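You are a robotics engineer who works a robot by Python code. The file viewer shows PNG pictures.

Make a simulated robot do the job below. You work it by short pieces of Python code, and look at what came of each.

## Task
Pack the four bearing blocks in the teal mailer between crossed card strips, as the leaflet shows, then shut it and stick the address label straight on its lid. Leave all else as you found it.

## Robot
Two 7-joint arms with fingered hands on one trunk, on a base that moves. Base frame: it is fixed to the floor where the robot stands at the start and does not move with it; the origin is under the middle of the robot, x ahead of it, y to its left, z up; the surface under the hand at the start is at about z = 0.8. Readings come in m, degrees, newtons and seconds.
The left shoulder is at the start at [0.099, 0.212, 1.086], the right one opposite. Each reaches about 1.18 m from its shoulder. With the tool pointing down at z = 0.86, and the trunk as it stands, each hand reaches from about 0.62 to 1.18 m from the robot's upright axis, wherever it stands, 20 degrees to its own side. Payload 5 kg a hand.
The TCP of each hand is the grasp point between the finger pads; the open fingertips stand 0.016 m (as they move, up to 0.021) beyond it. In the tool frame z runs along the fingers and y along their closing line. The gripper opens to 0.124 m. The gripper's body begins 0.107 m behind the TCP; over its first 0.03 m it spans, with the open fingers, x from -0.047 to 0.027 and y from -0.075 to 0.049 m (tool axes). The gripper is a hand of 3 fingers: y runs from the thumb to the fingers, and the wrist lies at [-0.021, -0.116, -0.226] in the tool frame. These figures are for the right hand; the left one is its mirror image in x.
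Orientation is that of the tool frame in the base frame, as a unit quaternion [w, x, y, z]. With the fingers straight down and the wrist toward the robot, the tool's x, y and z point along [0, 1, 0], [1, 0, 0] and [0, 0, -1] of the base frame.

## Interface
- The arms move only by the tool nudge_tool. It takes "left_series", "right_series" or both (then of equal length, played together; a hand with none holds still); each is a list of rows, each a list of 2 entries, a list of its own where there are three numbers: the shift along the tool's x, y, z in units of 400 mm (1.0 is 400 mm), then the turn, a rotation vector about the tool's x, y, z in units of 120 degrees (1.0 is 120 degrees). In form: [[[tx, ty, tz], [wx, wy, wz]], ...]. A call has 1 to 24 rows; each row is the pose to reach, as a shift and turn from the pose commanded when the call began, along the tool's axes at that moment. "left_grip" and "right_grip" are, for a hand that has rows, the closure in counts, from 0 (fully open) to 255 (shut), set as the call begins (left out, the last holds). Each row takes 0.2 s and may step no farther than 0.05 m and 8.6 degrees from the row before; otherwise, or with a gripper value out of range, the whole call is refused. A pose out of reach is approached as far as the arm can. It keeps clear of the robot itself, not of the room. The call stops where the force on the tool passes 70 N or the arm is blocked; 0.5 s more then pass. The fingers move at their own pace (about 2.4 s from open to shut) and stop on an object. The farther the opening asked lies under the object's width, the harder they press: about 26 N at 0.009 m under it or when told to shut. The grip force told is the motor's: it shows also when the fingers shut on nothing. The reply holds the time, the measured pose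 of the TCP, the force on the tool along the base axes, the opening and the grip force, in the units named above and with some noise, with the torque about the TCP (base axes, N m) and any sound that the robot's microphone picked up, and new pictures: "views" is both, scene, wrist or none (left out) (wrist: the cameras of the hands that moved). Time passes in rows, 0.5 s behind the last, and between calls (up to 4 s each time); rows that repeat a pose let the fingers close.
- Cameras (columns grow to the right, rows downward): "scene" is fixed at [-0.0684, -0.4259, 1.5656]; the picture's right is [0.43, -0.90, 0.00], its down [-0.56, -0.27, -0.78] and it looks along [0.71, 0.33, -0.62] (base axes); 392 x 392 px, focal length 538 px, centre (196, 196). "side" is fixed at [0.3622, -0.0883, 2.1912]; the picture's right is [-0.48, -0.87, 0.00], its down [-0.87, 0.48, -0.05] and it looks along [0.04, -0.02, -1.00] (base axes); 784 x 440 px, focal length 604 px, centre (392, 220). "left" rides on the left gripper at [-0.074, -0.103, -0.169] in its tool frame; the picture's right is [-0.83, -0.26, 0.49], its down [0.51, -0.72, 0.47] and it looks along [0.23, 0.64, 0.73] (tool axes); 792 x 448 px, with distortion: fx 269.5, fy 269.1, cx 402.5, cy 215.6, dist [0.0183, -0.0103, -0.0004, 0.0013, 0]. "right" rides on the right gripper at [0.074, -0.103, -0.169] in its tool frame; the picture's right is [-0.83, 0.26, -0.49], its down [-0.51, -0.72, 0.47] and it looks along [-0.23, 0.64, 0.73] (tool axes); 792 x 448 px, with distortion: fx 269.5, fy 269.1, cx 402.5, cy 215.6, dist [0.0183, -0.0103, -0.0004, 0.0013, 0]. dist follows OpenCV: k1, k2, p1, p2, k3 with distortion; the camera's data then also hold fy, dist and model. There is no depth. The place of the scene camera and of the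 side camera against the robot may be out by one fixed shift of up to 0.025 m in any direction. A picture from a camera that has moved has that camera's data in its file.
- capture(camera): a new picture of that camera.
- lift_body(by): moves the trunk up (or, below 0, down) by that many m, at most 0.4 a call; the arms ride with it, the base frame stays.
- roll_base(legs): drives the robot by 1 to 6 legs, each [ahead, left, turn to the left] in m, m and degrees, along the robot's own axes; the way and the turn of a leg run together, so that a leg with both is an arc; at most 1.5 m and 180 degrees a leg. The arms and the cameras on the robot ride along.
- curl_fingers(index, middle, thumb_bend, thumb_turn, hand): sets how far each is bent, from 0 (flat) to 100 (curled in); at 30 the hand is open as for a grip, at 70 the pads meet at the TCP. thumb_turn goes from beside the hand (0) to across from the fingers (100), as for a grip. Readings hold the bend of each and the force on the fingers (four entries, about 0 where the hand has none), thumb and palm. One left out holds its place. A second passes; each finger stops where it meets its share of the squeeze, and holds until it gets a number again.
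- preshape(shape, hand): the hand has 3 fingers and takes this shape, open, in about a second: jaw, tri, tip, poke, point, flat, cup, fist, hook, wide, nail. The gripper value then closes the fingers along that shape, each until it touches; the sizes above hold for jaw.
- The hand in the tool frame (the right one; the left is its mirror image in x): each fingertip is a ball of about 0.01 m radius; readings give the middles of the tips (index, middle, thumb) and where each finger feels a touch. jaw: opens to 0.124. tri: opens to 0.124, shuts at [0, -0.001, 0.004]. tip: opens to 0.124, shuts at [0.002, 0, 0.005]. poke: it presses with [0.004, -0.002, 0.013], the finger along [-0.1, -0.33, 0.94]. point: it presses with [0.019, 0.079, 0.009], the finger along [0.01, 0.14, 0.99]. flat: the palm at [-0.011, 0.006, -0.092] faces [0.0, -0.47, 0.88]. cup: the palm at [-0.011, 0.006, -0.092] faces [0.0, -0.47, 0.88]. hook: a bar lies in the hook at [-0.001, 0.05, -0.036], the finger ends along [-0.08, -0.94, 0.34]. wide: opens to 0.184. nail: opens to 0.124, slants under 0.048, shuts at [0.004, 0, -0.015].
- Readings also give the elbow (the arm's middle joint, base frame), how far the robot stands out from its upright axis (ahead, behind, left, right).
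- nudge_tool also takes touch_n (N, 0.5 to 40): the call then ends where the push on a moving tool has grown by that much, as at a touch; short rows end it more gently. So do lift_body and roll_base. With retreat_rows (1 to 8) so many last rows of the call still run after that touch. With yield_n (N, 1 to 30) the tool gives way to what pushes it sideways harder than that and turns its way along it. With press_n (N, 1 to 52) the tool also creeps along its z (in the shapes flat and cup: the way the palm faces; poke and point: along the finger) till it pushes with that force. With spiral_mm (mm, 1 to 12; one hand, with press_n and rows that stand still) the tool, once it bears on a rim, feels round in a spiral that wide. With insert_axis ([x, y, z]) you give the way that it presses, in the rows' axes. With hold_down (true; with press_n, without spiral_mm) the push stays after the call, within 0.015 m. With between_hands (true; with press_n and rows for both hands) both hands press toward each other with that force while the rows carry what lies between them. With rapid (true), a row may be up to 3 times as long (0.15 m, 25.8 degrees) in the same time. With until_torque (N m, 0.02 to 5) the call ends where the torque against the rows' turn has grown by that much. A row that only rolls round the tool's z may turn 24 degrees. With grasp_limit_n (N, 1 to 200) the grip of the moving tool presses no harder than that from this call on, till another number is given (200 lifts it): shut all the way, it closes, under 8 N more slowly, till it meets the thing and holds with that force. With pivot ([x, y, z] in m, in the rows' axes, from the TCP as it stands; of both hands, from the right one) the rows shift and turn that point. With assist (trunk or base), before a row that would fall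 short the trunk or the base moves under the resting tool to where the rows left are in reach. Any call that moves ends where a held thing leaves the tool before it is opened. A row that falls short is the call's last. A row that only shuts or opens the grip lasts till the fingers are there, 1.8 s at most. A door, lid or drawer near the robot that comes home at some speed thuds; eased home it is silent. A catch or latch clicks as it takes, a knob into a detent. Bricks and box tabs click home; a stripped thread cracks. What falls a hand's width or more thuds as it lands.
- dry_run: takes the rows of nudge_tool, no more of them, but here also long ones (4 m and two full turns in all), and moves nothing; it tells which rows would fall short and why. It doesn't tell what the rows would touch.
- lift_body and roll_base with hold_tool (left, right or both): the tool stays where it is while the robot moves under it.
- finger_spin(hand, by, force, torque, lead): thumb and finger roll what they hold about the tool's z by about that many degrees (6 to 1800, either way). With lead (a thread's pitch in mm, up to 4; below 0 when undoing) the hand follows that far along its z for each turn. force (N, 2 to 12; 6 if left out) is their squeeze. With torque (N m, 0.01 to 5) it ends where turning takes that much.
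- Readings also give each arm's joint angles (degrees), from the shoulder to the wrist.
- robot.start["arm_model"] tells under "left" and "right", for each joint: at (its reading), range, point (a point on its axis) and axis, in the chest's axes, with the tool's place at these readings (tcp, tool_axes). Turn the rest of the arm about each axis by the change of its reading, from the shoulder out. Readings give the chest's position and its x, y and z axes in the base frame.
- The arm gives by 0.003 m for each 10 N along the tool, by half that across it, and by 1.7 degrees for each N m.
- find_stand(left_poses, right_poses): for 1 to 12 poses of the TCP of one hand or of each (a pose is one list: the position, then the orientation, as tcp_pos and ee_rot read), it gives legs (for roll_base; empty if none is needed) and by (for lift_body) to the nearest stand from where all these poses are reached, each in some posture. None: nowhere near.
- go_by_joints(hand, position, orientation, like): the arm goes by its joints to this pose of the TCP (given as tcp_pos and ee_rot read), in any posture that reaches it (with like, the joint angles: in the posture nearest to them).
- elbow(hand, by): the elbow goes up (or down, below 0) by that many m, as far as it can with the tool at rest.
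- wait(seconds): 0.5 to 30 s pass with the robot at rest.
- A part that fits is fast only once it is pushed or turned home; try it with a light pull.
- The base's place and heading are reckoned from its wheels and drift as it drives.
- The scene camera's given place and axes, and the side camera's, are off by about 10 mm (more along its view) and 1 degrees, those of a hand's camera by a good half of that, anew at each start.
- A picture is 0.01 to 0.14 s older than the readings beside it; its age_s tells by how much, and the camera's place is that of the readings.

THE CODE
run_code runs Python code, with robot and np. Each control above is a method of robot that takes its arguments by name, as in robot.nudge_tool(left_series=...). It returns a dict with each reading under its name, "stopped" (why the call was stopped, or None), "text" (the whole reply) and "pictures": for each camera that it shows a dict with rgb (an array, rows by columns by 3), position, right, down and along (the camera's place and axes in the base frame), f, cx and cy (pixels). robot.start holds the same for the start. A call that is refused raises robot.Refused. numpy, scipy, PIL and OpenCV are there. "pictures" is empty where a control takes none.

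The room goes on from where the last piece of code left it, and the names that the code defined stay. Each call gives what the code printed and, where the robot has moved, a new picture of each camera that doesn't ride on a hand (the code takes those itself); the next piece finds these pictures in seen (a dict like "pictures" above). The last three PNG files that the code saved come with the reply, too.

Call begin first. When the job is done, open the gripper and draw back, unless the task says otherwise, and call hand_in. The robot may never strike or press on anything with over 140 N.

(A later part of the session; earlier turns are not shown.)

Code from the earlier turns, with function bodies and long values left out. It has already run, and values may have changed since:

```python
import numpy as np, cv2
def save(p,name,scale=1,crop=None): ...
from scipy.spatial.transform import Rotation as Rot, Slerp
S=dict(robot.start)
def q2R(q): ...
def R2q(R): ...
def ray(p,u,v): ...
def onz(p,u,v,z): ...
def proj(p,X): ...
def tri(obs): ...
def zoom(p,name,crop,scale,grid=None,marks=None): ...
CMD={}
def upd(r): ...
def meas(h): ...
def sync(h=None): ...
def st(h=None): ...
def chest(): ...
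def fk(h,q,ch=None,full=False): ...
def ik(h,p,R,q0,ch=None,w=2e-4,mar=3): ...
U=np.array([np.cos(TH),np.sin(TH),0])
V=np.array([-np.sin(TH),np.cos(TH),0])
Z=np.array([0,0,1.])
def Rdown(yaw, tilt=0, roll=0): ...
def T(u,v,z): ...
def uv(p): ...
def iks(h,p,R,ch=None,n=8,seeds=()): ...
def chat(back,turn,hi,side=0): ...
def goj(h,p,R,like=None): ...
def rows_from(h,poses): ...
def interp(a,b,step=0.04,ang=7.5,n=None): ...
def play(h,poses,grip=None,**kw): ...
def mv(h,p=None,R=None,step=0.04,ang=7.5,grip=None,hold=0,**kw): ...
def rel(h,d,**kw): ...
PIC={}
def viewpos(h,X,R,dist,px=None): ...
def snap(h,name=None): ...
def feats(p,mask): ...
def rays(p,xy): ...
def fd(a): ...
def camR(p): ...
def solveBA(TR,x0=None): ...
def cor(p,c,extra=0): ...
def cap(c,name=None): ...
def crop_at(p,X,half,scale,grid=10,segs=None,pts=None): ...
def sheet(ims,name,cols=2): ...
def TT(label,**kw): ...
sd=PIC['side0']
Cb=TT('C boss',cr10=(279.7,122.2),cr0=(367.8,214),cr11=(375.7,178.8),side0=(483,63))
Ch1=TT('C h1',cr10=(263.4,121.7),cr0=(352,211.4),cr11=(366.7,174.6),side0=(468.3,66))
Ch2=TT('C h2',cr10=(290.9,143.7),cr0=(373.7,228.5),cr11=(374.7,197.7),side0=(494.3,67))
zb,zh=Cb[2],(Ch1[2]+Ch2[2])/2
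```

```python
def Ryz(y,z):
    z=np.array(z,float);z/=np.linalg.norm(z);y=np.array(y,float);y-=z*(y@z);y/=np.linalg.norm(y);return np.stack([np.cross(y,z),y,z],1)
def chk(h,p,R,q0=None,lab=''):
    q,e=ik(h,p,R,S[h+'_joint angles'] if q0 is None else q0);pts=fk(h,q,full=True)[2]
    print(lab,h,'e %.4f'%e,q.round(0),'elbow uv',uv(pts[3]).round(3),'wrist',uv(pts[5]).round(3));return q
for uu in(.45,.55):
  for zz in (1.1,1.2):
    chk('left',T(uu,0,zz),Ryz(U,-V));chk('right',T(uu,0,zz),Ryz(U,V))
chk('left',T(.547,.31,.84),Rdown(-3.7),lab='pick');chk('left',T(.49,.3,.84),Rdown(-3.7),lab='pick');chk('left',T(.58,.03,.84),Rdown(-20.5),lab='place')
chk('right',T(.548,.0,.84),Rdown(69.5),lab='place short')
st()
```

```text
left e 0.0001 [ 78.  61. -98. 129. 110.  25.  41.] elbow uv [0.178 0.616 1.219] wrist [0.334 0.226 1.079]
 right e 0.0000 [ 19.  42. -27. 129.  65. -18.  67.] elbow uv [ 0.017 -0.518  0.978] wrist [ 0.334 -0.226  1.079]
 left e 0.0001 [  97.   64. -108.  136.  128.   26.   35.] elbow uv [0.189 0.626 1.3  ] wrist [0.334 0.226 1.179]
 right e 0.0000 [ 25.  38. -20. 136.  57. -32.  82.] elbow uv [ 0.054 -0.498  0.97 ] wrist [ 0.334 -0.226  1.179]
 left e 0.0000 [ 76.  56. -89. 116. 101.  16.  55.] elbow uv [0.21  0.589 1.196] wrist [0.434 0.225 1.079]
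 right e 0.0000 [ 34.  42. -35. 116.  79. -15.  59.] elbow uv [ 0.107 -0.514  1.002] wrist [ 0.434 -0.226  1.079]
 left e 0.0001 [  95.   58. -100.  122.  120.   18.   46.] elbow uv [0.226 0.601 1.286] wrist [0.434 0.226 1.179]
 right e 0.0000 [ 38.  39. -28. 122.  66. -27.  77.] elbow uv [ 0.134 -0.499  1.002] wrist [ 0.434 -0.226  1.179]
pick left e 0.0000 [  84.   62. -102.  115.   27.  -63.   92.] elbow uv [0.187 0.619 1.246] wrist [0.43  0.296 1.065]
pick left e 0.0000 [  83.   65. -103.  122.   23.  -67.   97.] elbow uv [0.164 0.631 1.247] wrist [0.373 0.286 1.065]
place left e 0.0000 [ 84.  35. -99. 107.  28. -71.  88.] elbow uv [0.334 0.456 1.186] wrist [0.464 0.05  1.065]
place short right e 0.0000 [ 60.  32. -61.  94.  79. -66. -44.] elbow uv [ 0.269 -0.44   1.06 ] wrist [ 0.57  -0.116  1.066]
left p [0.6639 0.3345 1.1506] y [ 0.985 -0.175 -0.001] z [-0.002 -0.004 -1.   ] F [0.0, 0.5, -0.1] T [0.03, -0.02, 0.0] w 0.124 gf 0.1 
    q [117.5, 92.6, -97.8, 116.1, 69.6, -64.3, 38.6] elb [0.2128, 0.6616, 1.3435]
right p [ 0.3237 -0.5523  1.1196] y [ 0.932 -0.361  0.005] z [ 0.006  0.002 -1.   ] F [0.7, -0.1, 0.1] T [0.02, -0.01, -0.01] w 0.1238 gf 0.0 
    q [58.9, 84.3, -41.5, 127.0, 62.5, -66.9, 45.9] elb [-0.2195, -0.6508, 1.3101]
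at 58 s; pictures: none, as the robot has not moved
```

```python
def play2(PL,PR,gl=None,gr=None,**kw):
    for i in range(0,len(PL),24):
        a={'left_series':rows_from('left',PL[i:i+24]),'right_series':rows_from('right',PR[i:i+24])}
        if gl is not None:a['left_grip']=int(gl)
        if gr is not None:a['right_grip']=int(gr)
        r=upd(robot.nudge_tool(**a,**kw));bad=bool(r['stopped'])
        for h,PP in(('left',PL),('right',PR)):
            tg=PP[i:i+24][-1];err=np.linalg.norm(meas(h)[0]-tg[0])
            if err>0.012 or r['stopped']: sync(h);bad=True;print('!!',h,r['stopped'],err)
            else: CMD[h]=tg
        if bad:break
    for ln in r['text'].split('\n'):
        if any(w in ln.lower() for w in('sound','short','heard','click','thud')): print('   >',ln)
    return r
def mv2(pl,Rl,pr,Rr,step=0.04,ang=7.5,hold=0,**kw):
    a=(CMD['left'][0] if pl is None else np.array(pl),CMD['left'][1] if Rl is None else Rl);b=(CMD['right'][0] if pr is None else np.array(pr),CMD['right'][1] if Rr is None else Rr)
    n=max(len(interp(CMD['left'],a,step,ang)),len(interp(CMD['right'],b,step,ang)))
    return play2(interp(CMD['left'],a,n=n)+[a]*hold,interp(CMD['right'],b,n=n)+[b]*hold,**kw)
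def grip(h,g,n=1,**kw):
    r=play(h,[CMD[h]]*n,g,**kw);print(h,'grip',g,'w',S[h+'_grip_width'],'gf',S[h+'_grasp_force'],'tips',S[h+'_fingertips'],'ff',S[h+'_finger forces']);return r
mv2(T(.5,.13,1.2),Rdown(-21,0),T(.5,-.25,1.2),Rdown(-21,0))
mv('right',T(.47,-.14,1.24),Ryz(U,V),hold=1);st()
ims=[]
for g in(170,200,230,255):
    grip('left',g,2);p=cap('right');ims.append(crop_at(p,CMD['left'][0]+Z*.06,(130,130),2.6,0));PIC['hl%d'%g]=p
sheet(ims,'a.png')
```

```text
left p [ 0.5138 -0.0578  1.2009] y [ 0.935 -0.355 -0.007] z [-0.007 -0.    -1.   ] F [0.5, -0.3, 0.1] T [-0.01, -0.01, 0.02] w 0.1239 gf 0.2 
    q [124.6, 52.9, -99.2, 131.4, 66.6, -79.9, 81.2] elb [0.442, 0.4454, 1.4429]
right p [ 0.3888 -0.3007  1.2385] y [ 0.934 -0.358  0.001] z [ 0.358  0.934 -0.006] F [0.0, 0.2, 0.7] T [0.01, 0.01, -0.05] w 0.1238 gf 0.1 
    q [24.8, 69.7, -18.0, 131.5, 114.6, -10.9, 45.4] elb [-0.2125, -0.6224, 1.1756]
left grip 170 w 0.0413 gf 0.0 tips [[-0.0086, 0.0304, 0.0053], [0.0166, 0.0312, 0.0048], [-0.0006, -0.0311, 0.0038]] ff [0.1, 0.0, 0.0, 0.0, 0.0, 0.0]
left grip 200 w 0.0267 gf 0.0 tips [[-0.008, 0.0231, 0.0049], [0.0158, 0.0233, 0.0046], [0.0005, -0.0241, 0.0023]] ff [0.1, 0.1, 0.0, 0.0, 0.0, 0.0]
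left grip 230 w 0.015 gf 0.0 tips [[-0.0077, 0.0147, 0.0045], [0.0158, 0.0167, 0.005], [0.0, -0.0167, 0.0036]] ff [0.0, 0.0, 0.0, 0.0, 0.1, 0.1]
left grip 255 w 0.0 gf 26.3 tips [[-0.0062, 0.0073, 0.0041], [0.0156, 0.002, 0.0026], [0.0014, -0.0046, 0.0021]] ff [0.1, 0.0, 0.0, 0.0, 0.1, 0.1]
at 72 s; pictures: scene, side, a.png
```

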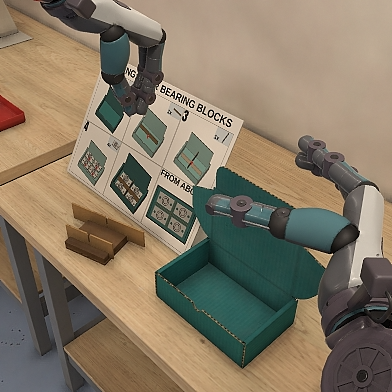

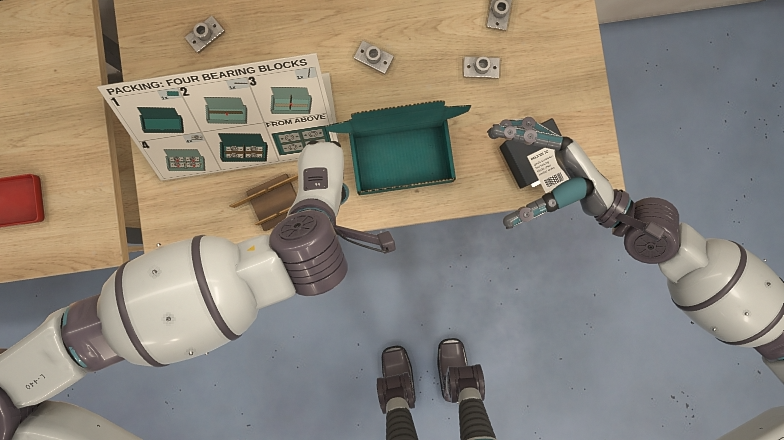

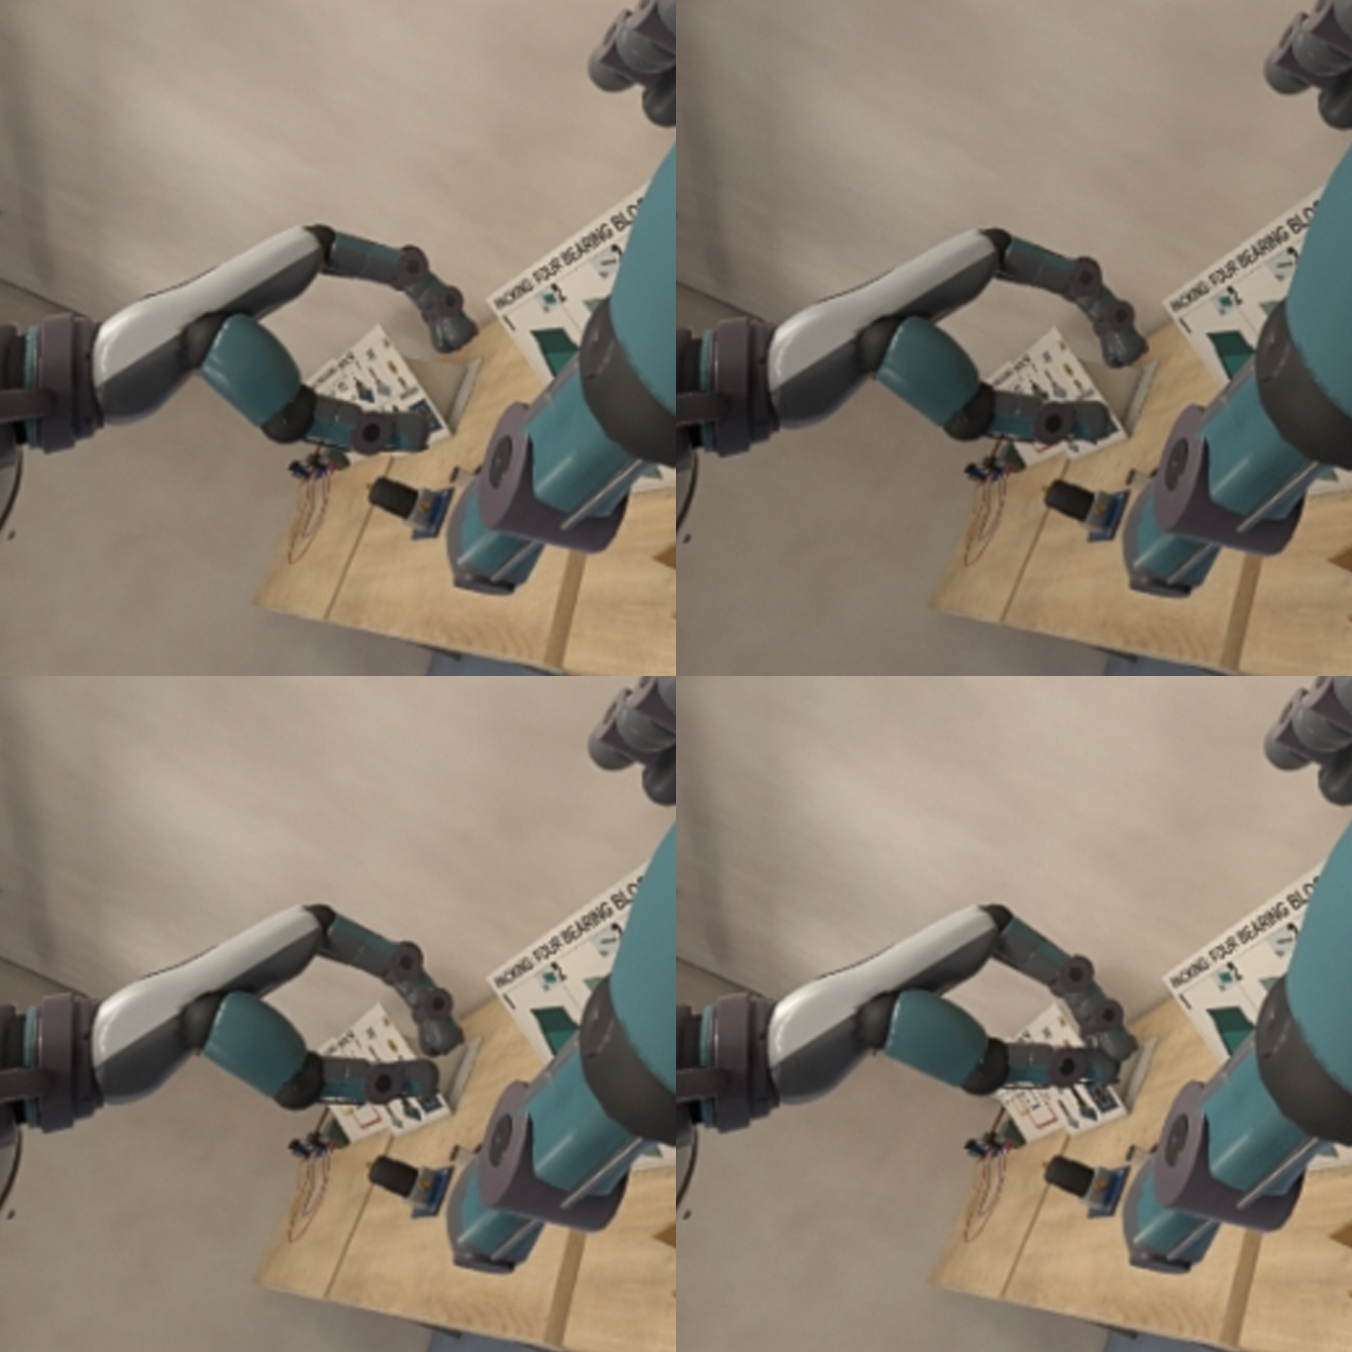

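```python
def ortho(p,O,ax,ay,xr,yr,ppm=4,grid=10,segs=None,col=(255,255,0),gain=1):
    # picture of plane O+x*ax+y*ay ; x to the right, y up ; ranges in mm
    xs=xr[0]+(np.arange(int((xr[1]-xr[0])*ppm))+.5)/ppm;ys=yr[1]-(np.arange(int((yr[1]-yr[0])*ppm))+.5)/ppm
    Xg,Yg=np.meshgrid(xs,ys);Pw=np.array(O)+Xg.reshape(-1,1)*np.array(ax)/1000+Yg.reshape(-1,1)*np.array(ay)/1000
    m=proj(p,Pw).astype(np.float32).reshape(len(ys),len(xs),2)
    out=cv2.remap(np.asarray(p['rgb']).astype(np.uint8),m[...,0],m[...,1],cv2.INTER_CUBIC)
    if gain!=1: out=(255*(out/255.)**(1/gain)).astype(np.uint8)
    f=lambda x,y:(int(round((x-xr[0])*ppm-.5)),int(round((yr[1]-y)*ppm-.5)))
    if grid:
        gx=range(int(np.ceil(xr[0]/grid))*grid,int(xr[1]),grid);gy=range(int(np.ceil(yr[0]/grid))*grid,int(yr[1]),grid)
        k=1 if grid*ppm>=32 else 2
        for x in gx:
            if (x//grid)%k==0: cv2.putText(out,str(x),(f(x,0)[0]-10,11),0,0.36,col,1)
            for y in gy: cv2.circle(out,f(x,y),1,col,-1)
        for y in gy:
            if (y//grid)%k==0: cv2.putText(out,str(y),(1,f(0,y)[1]+4),0,0.36,col,1)
    if segs is not None:
        for a,b in segs: cv2.line(out,f(*a),f(*b),(255,0,0),1,cv2.LINE_AA)
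    return out
pl,Rl=meas('left')
sheet([ortho(PIC['hl%d'%g],pl+Rl[:,0]*-0.008,Rl[:,1],-Rl[:,2],(-110,100),(-30,170),3.3,gain=1.4) for g in(170,200,230,255)],'a.png')
grip('left',215,2)
```

```text
left grip 215 w 0.0187 gf 0.0 tips [[-0.0076, 0.0198, 0.0045], [0.0165, 0.019, 0.0039], [-0.0001, -0.021, 0.0039]] ff [0.0, 0.0, 0.0, 0.0, 0.0, 0.0]
at 73 s; pictures: scene, side, a.png
```

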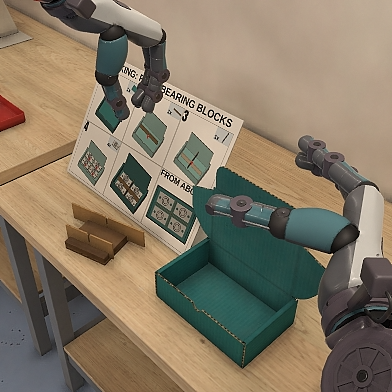

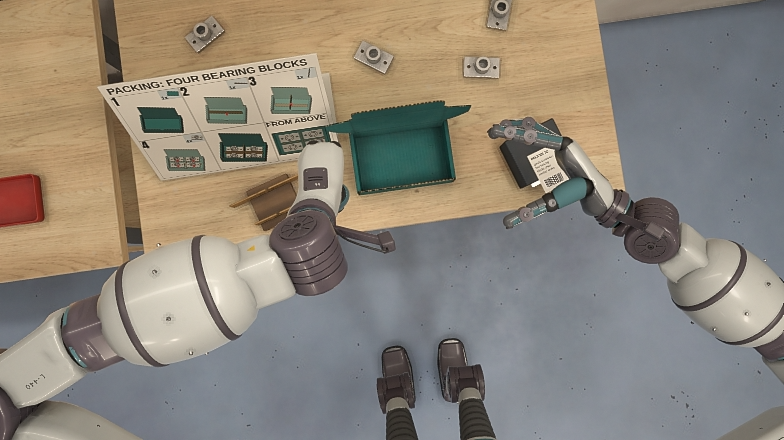

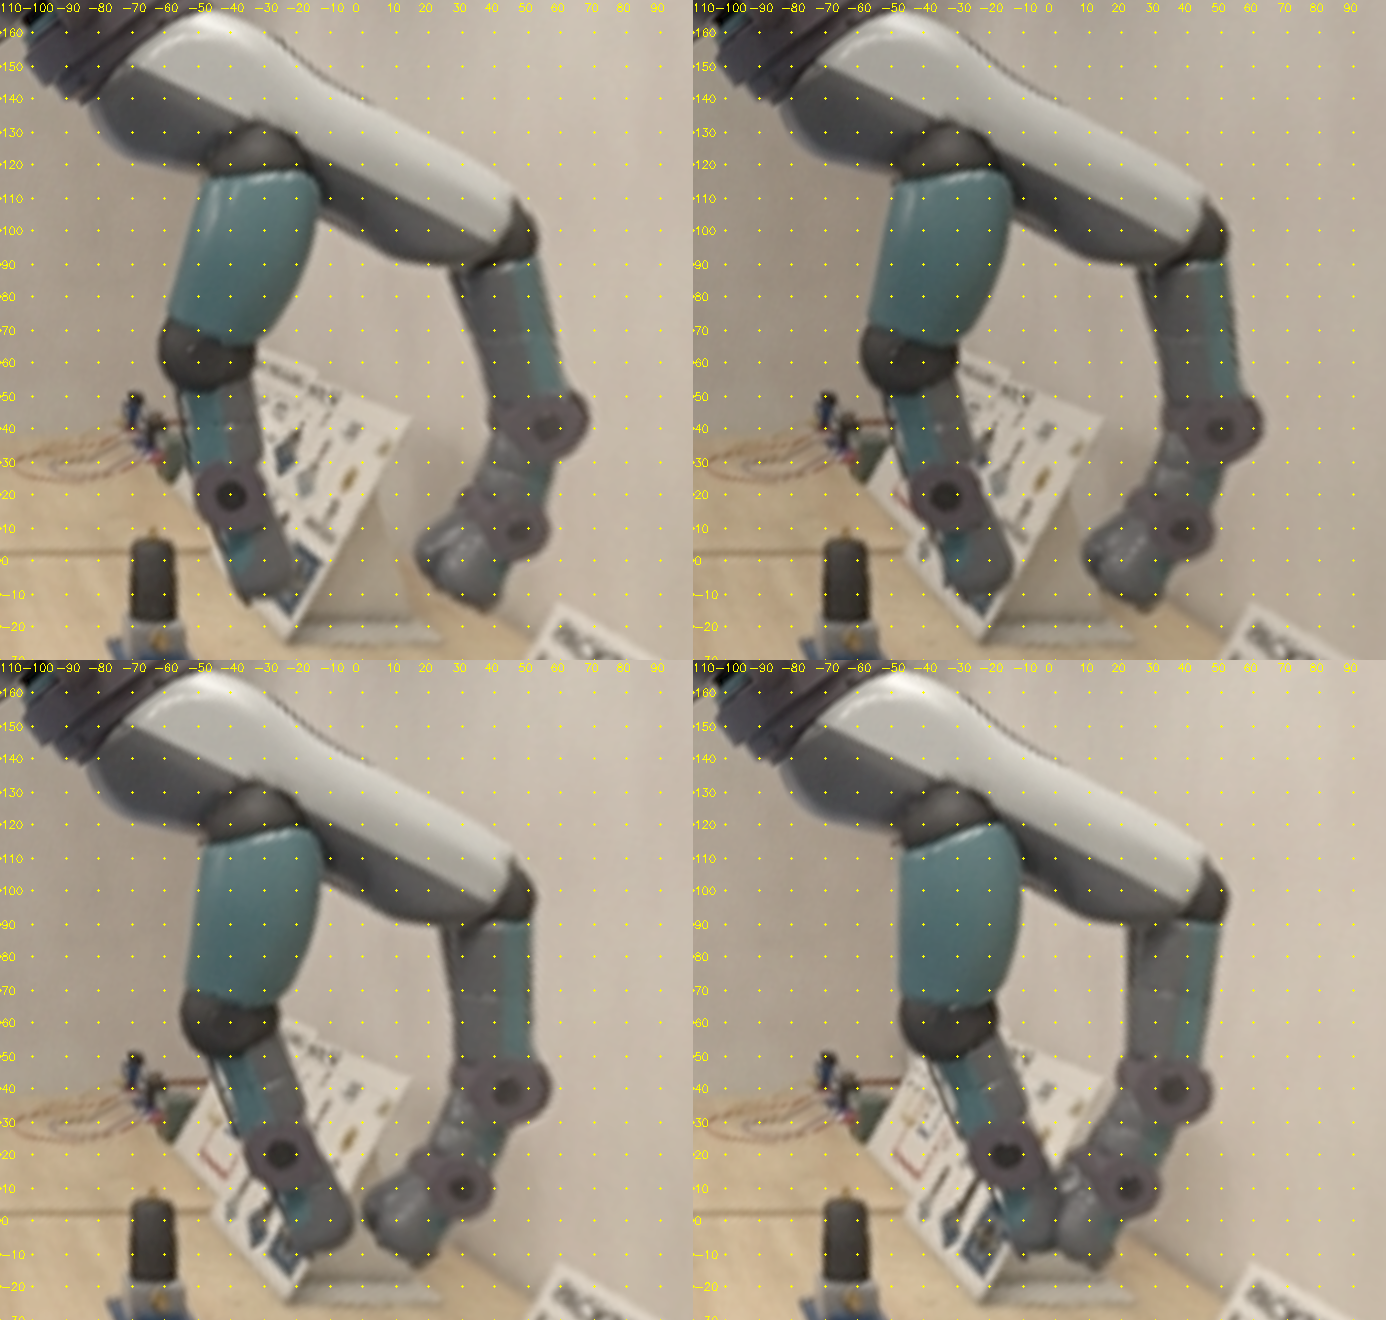

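```python
mv('right',T(.62,-.14,1.17),Ryz(U,V),hold=1);st('right')
ims=[]
def shp(h,s): r=upd(robot.preshape(shape=s,hand=h));return r
for s,g in(('jaw',175),('tri',175),('tip',175),('nail',175)):
    shp('left',s);grip('left',g,6);p=cap('right');pl,Rl=meas('left');PIC['h'+s]=p;print((p['position']-pl)@Rl,S['left_bend'])
    ims.append(ortho(p,pl+Rl[:,0]*-0.008,Rl[:,1],-Rl[:,2],(-110,100),(-30,170),3.3,gain=1.4))
sheet(ims,'a.png');save(p,'b.png',1.5)
```

```text
right p [ 0.5275 -0.3531  1.1696] y [ 0.934 -0.357  0.007] z [0.357 0.934 0.   ] F [-0.8, 0.1, 0.4] T [0.01, 0.05, -0.02] w 0.1238 gf 0.1 
    q [38.7, 49.1, -24.9, 107.4, 114.7, -26.2, 33.2] elb [-0.0937, -0.5693, 1.0552]
left grip 175 w 0.0391 gf 0.0 tips [[-0.0085, 0.0296, 0.0051], [0.0158, 0.03, 0.0054], [0.0003, -0.0294, 0.0023]] ff [0.0, 0.0, 0.0, 0.0, 0.0, 0.1]
[-0.4367  0.0198 -0.0337] [58.0, 57.0, 57.0, 100.0]
left grip 175 w 0.0382 gf 0.1 tips [[-0.0119, 0.0295, 0.0041], [0.012, 0.0285, 0.0055], [0.0006, -0.0297, 0.004]] ff [0.0, 0.1, 0.0, 0.1, 0.0, 0.0]
[-0.4368  0.0198 -0.0337] [57.0, 58.0, 58.0, 100.0]
left grip 175 w 0.0384 gf 0.1 tips [[-0.0007, 0.0288, 0.0048], [0.0124, -0.0033, -0.0569], [0.0005, -0.0302, 0.0047]] ff [0.0, 0.0, 0.0, 0.0, 0.0, 0.1]
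[-0.4368  0.0198 -0.0337] [57.0, 93.0, 58.0, 100.0]
left grip 175 w 0.039 gf 0.1 tips [[-0.004, 0.0297, -0.0151], [0.0124, -0.0033, -0.0569], [-0.0015, -0.031, -0.016]] ff [0.0, 0.1, 0.0, 0.1, 0.0, 0.0]
[-0.4368  0.0198 -0.0337] [68.0, 93.0, 50.0, 100.0]
at 90 s; pictures: scene, side, a.png, b.png
```

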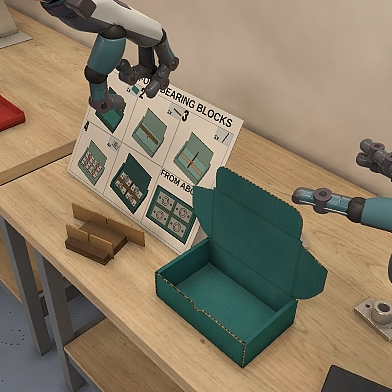

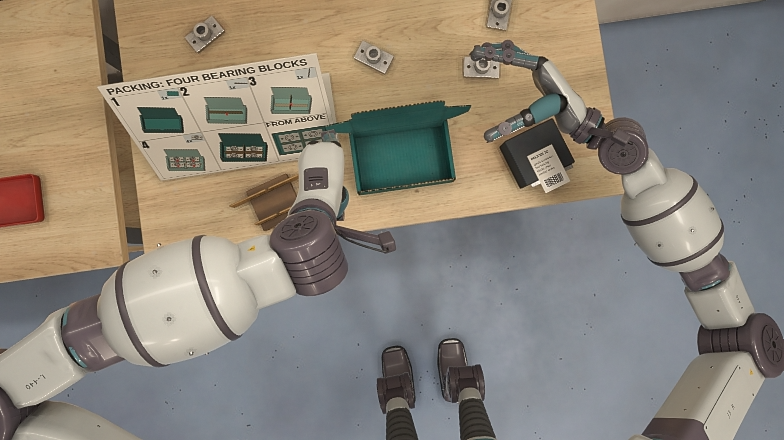

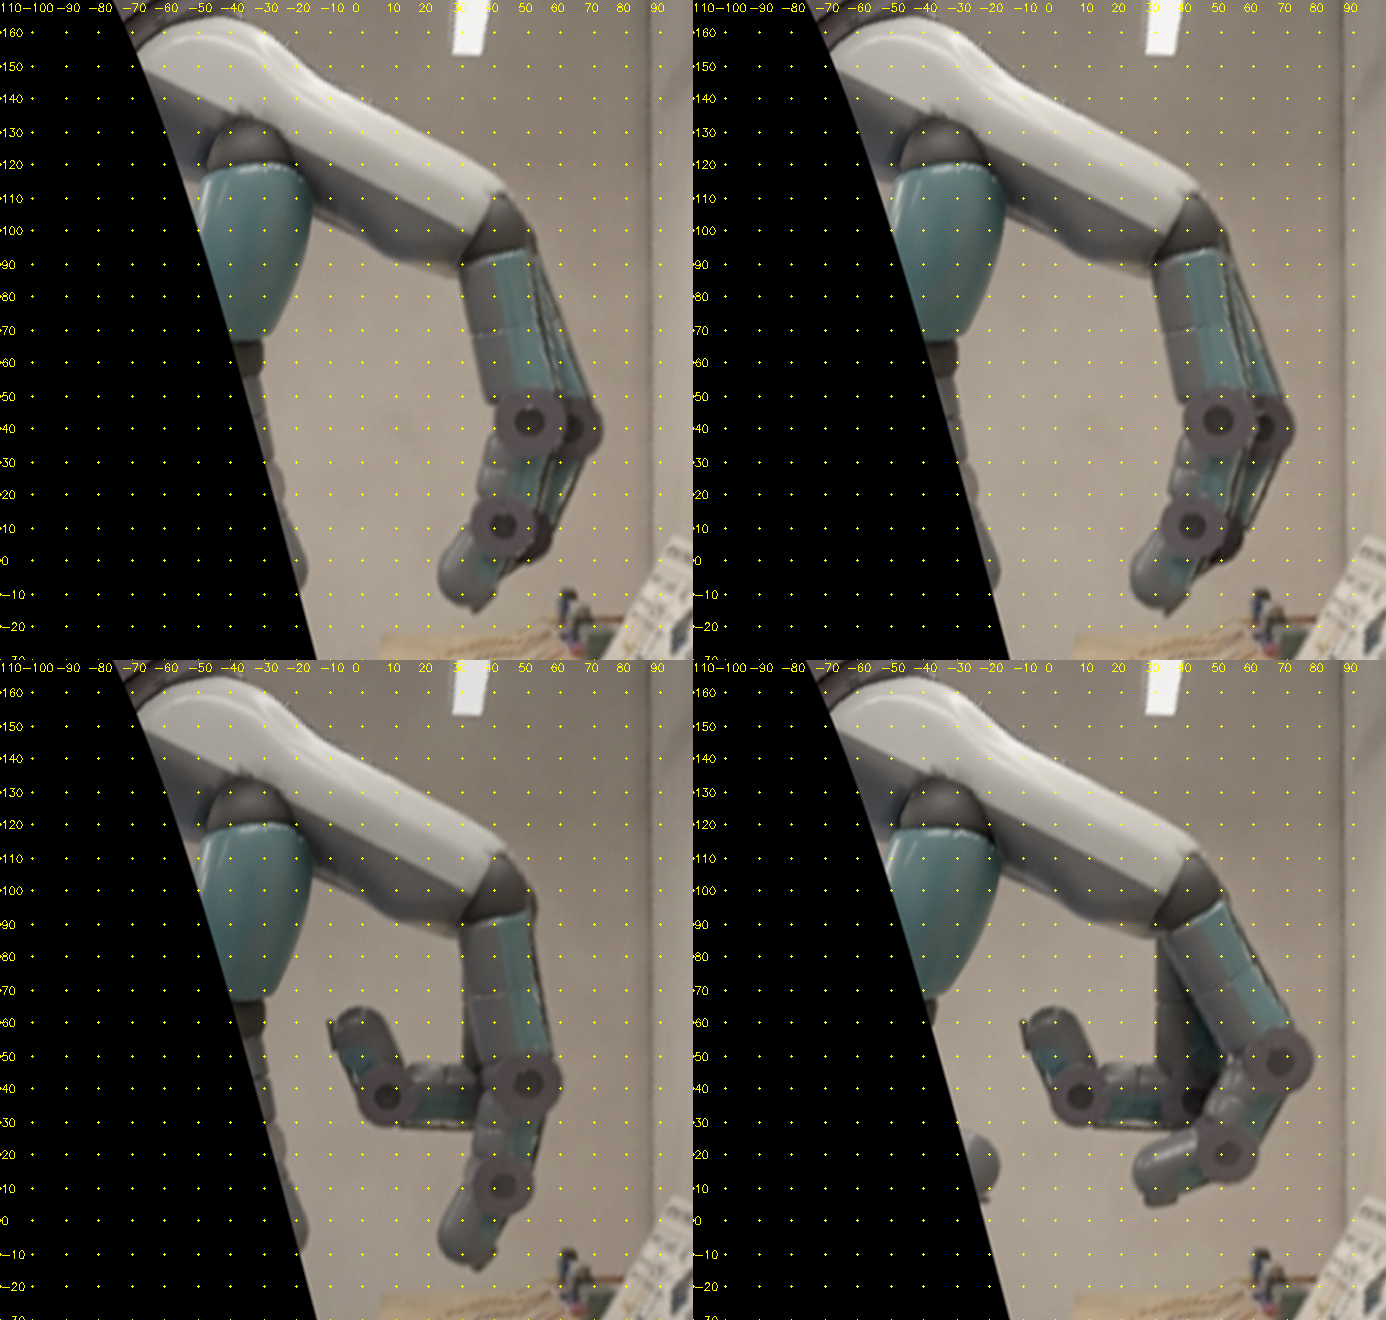

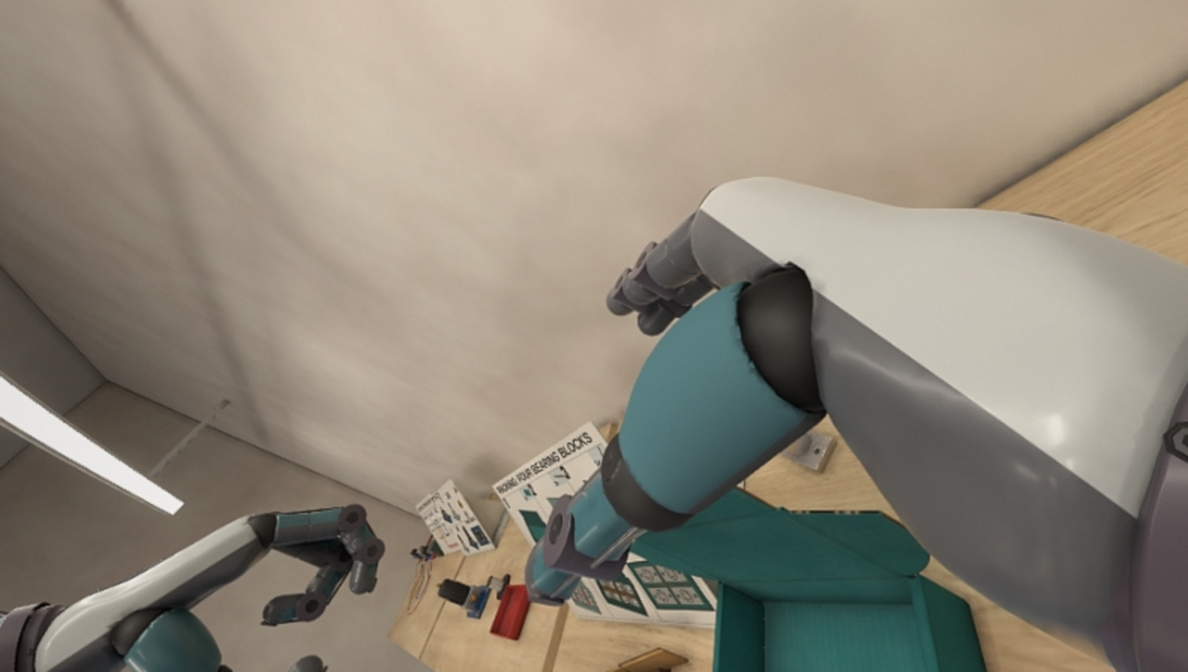

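```python
shp('left','jaw');grip('left',185,3)
mv('right',T(.5,-.3,1.2),Rdown(10))
a=np.radians(-3.7);RU=np.array([np.cos(a),np.sin(a),0]);RV=np.array([-np.sin(a),np.cos(a),0])
RO=np.array([0.6230,0.0963,0.851])
sheet([ortho(PIC[n],RO,-RV,RU,(-105,105),(-75,15),3.8) for n in ['cl7','cl6','cl9','cl8','cr2','cr4','cr5','cr3']],'a.png')
a=np.radians(-20.5);BU=np.array([np.cos(a),np.sin(a),0]);BV=np.array([-np.sin(a),np.cos(a),0])
BO=T(.5795,.0055,0)
sheet([ortho(PIC[n],BO+Z*.866,-BV,BU,(-120,120),(-80,80),3.2,gain=1.5) for n in ['cl2','cl7','cr0','cr1','cr9','side0']],'b.png')
```

```text
left grip 185 w 0.0336 gf 0.1 tips [[-0.0079, 0.026, 0.0054], [0.0162, 0.0275, 0.0049], [-0.0001, -0.0282, 0.0039]] ff [0.0, 0.0, 0.1, 0.1, 0.0, 0.0]
at 97 s; pictures: scene, side, a.png, b.png
```

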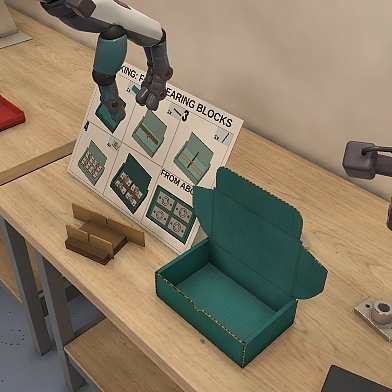

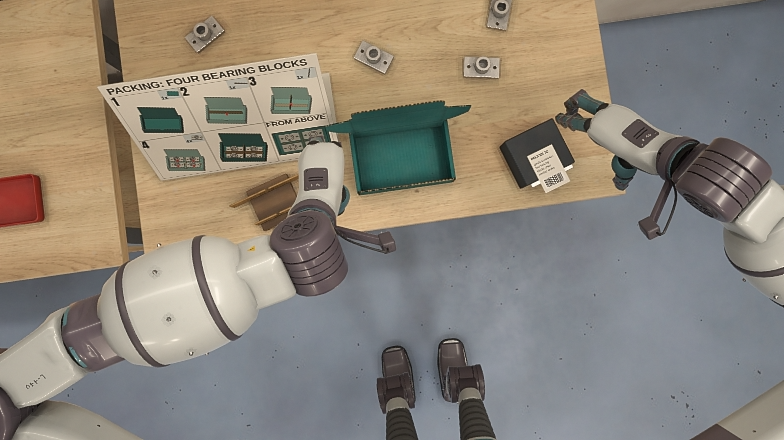

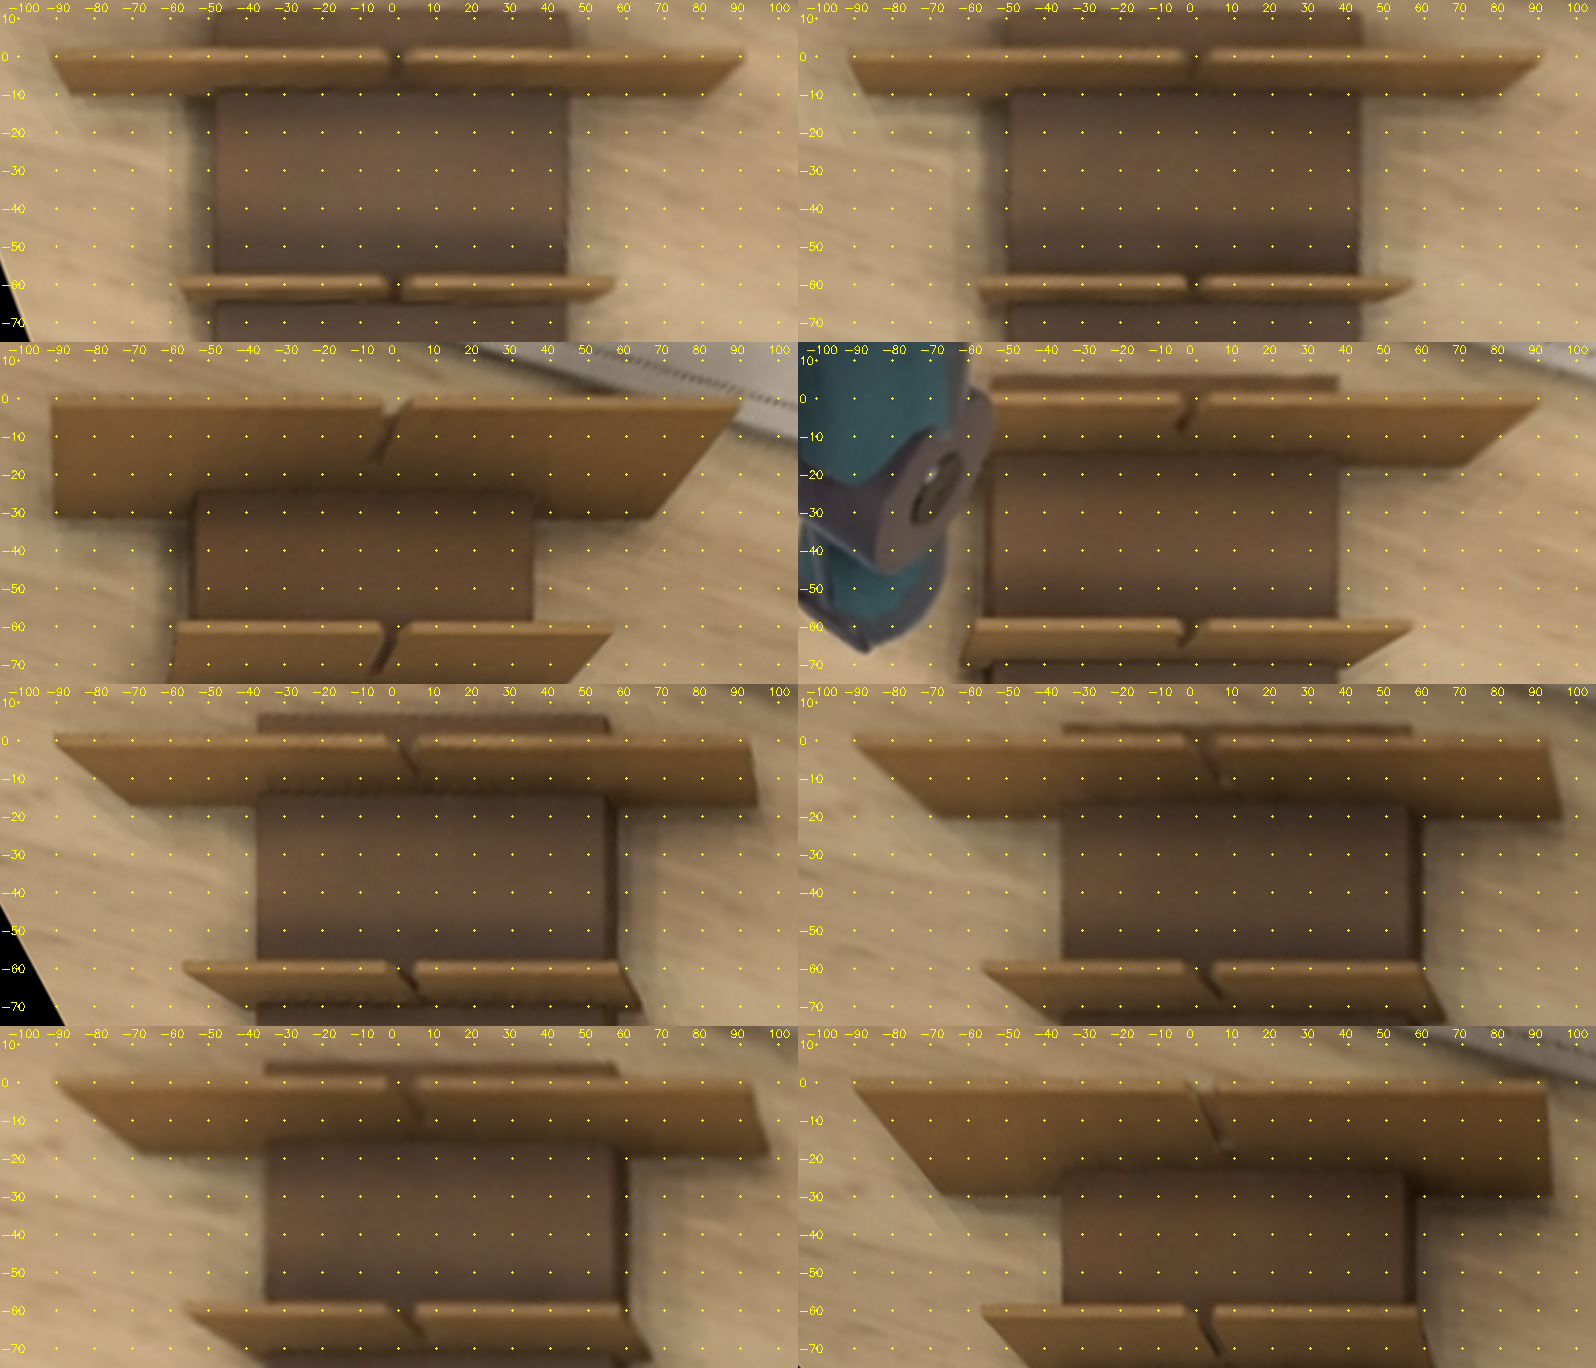

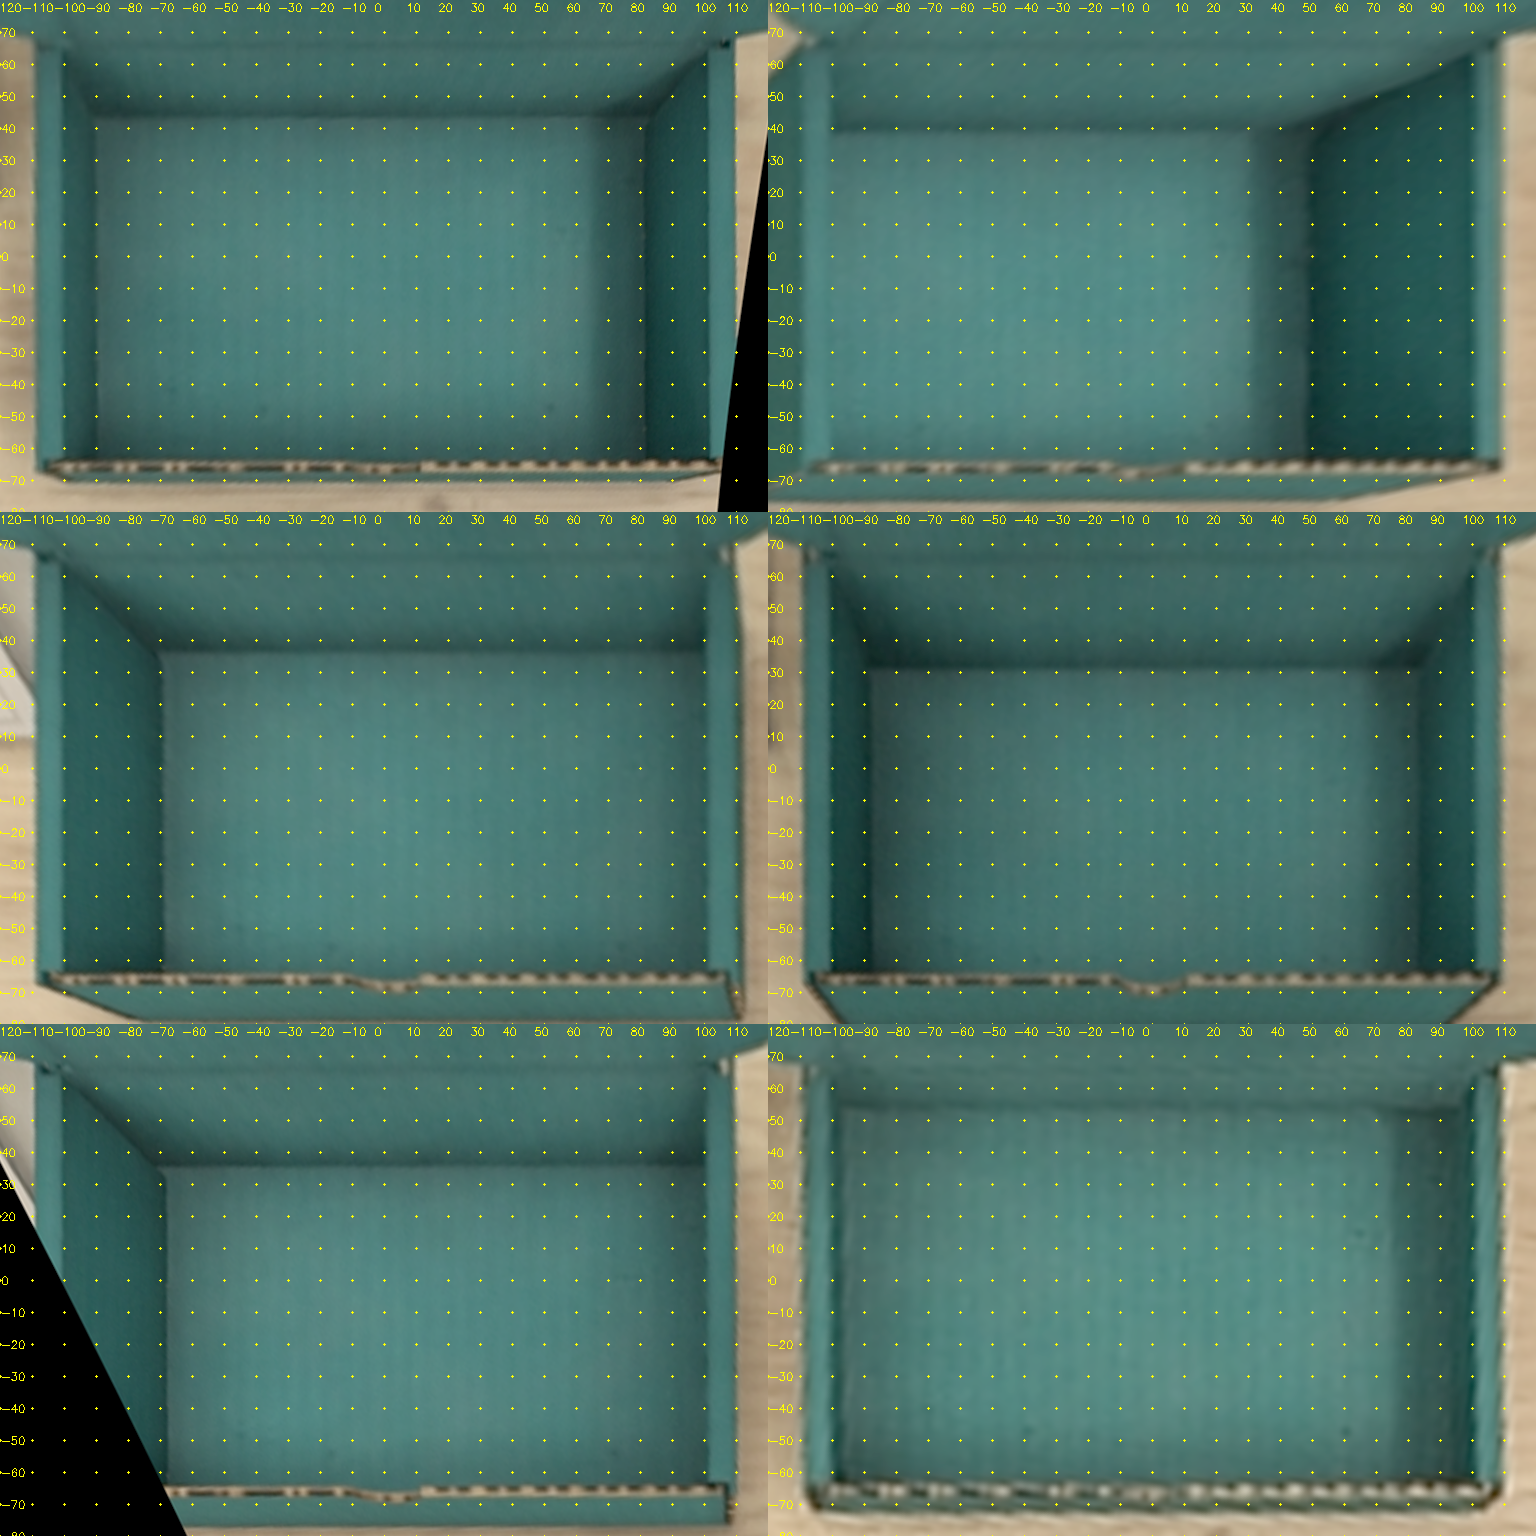

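```python
BO=BO+BU*0.0005-BV*0.0003
RO=np.array([0.6230,0.0963,0.850])+RU*0.0006-RV*0.0005
gL=RO+RV*0.025;Rr=Rdown(-3.7)
mv('left',[gL[0]-0.03,gL[1],1.1],Rr);mv('left',[gL[0]-0.01,gL[1],0.95],Rr)
mv('left',[gL[0],gL[1],0.875],Rr,step=.02,hold=1)
mv('right',T(.48,-.0,1.0),Rdown(0,10),hold=1);st()
pl=cap('left');pr=cap('right')
sheet([crop_at(pl,gL,(130,110),3,0),crop_at(pr,gL,(130,110),3,0)],'a.png')
```

```text
left p [0.6239 0.1226 0.8754] y [ 0.998 -0.066 -0.004] z [-0.004 -0.001 -1.   ] F [-0.5, -0.2, 0.2] T [0.0, -0.03, 0.01] w 0.0336 gf 0.1 
    q [99.4, 65.2, -115.4, 117.5, 30.7, -60.1, 94.0] elb [0.3932, 0.5274, 1.3035]
right p [ 0.4486 -0.1724  0.9993] y [ 0.984 -0.004  0.177] z [ 0.177 -0.006 -0.984] F [-1.0, -0.3, -0.9] T [-0.07, 0.03, 0.02] w 0.1238 gf 0.0 
    q [56.7, 37.7, -59.0, 133.0, 20.6, -83.9, 52.6] elb [0.047, -0.5323, 1.0575]
at 105 s; pictures: scene, side, a.png
```

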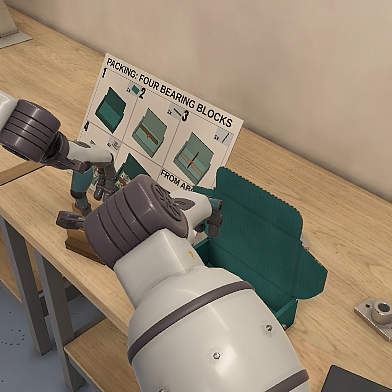

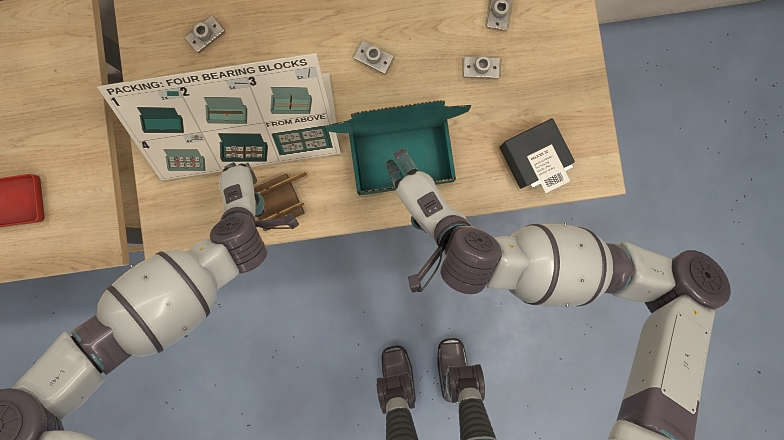

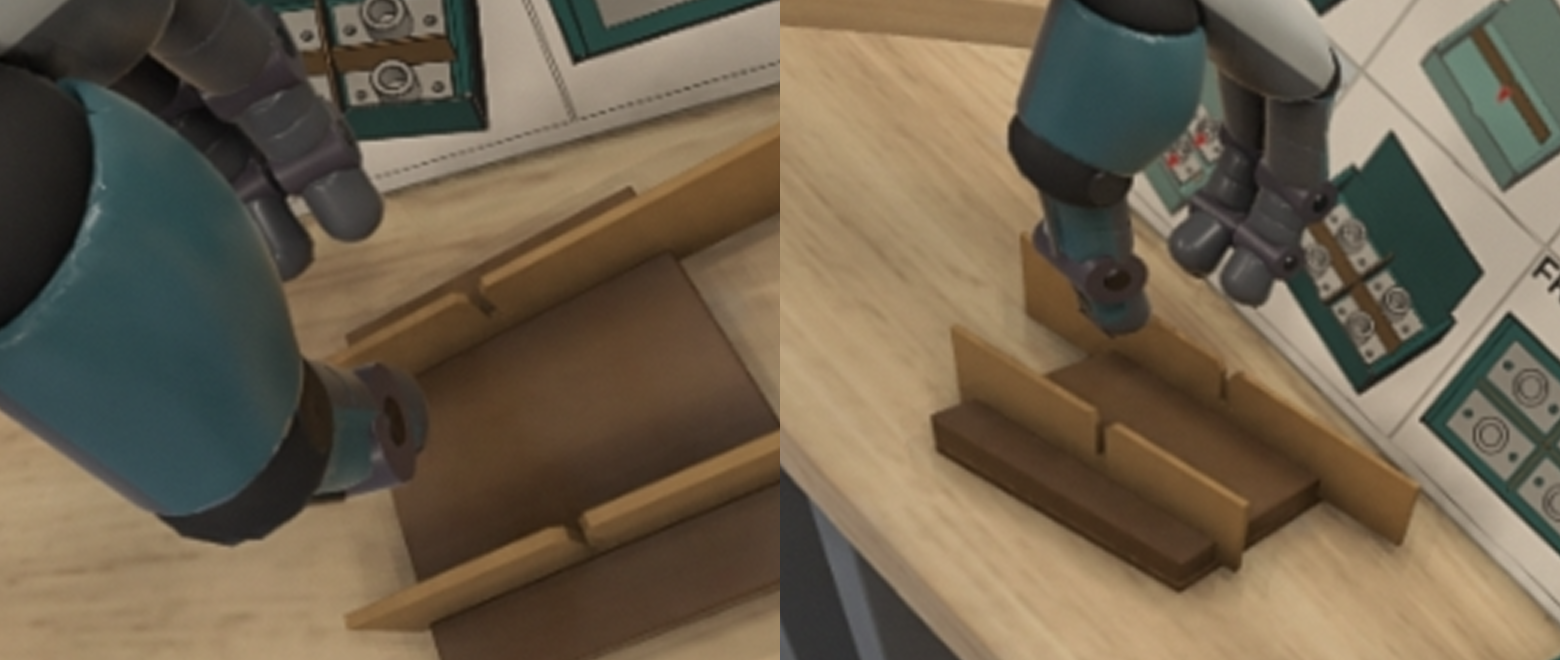

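```python
def tips(h):
    p,R=meas(h);return p+np.array(S[h+'_fingertips'])@R.T
def avg(h,n=3):
    ps=[];Rs=[];Fs=[]
    for i in range(n):
        upd(robot.wait(seconds=0.5));p,R=meas(h);ps.append(p);Rs.append(R);Fs.append(S[h+'_force'])
    return np.mean(ps,0),Rot.from_matrix(np.array(Rs)).mean().as_matrix(),np.mean(Fs,0),np.std(ps,0)
mv('left',[gL[0],gL[1],0.842],step=.01,grip=205,hold=2,touch_n=4)
p,R,F,s=avg('left');print('err',(p-[gL[0],gL[1],.842])*1000,s*1000,F,np.degrees(Rot.from_matrix(R@Rr.T).as_rotvec()));print(S['left_fingertips'])
pl=cap('left');pr=cap('right')
sheet([crop_at(pl,gL,(100,80),4,0,pts=tips('left')),crop_at(pr,gL,(80,64),5,0,pts=tips('left'))],'a.png')
```

```text
err [-1.1798  0.2898  0.9   ] [0. 0. 0.] [-0.0333 -0.0667  0.1   ] [-0.0732  0.2456 -0.1102]
[[-0.0086, 0.0208, 0.0052], [0.0157, 0.022, 0.0048], [0.0004, -0.0234, 0.0034]]
at 108 s; pictures: scene, side, a.png
```

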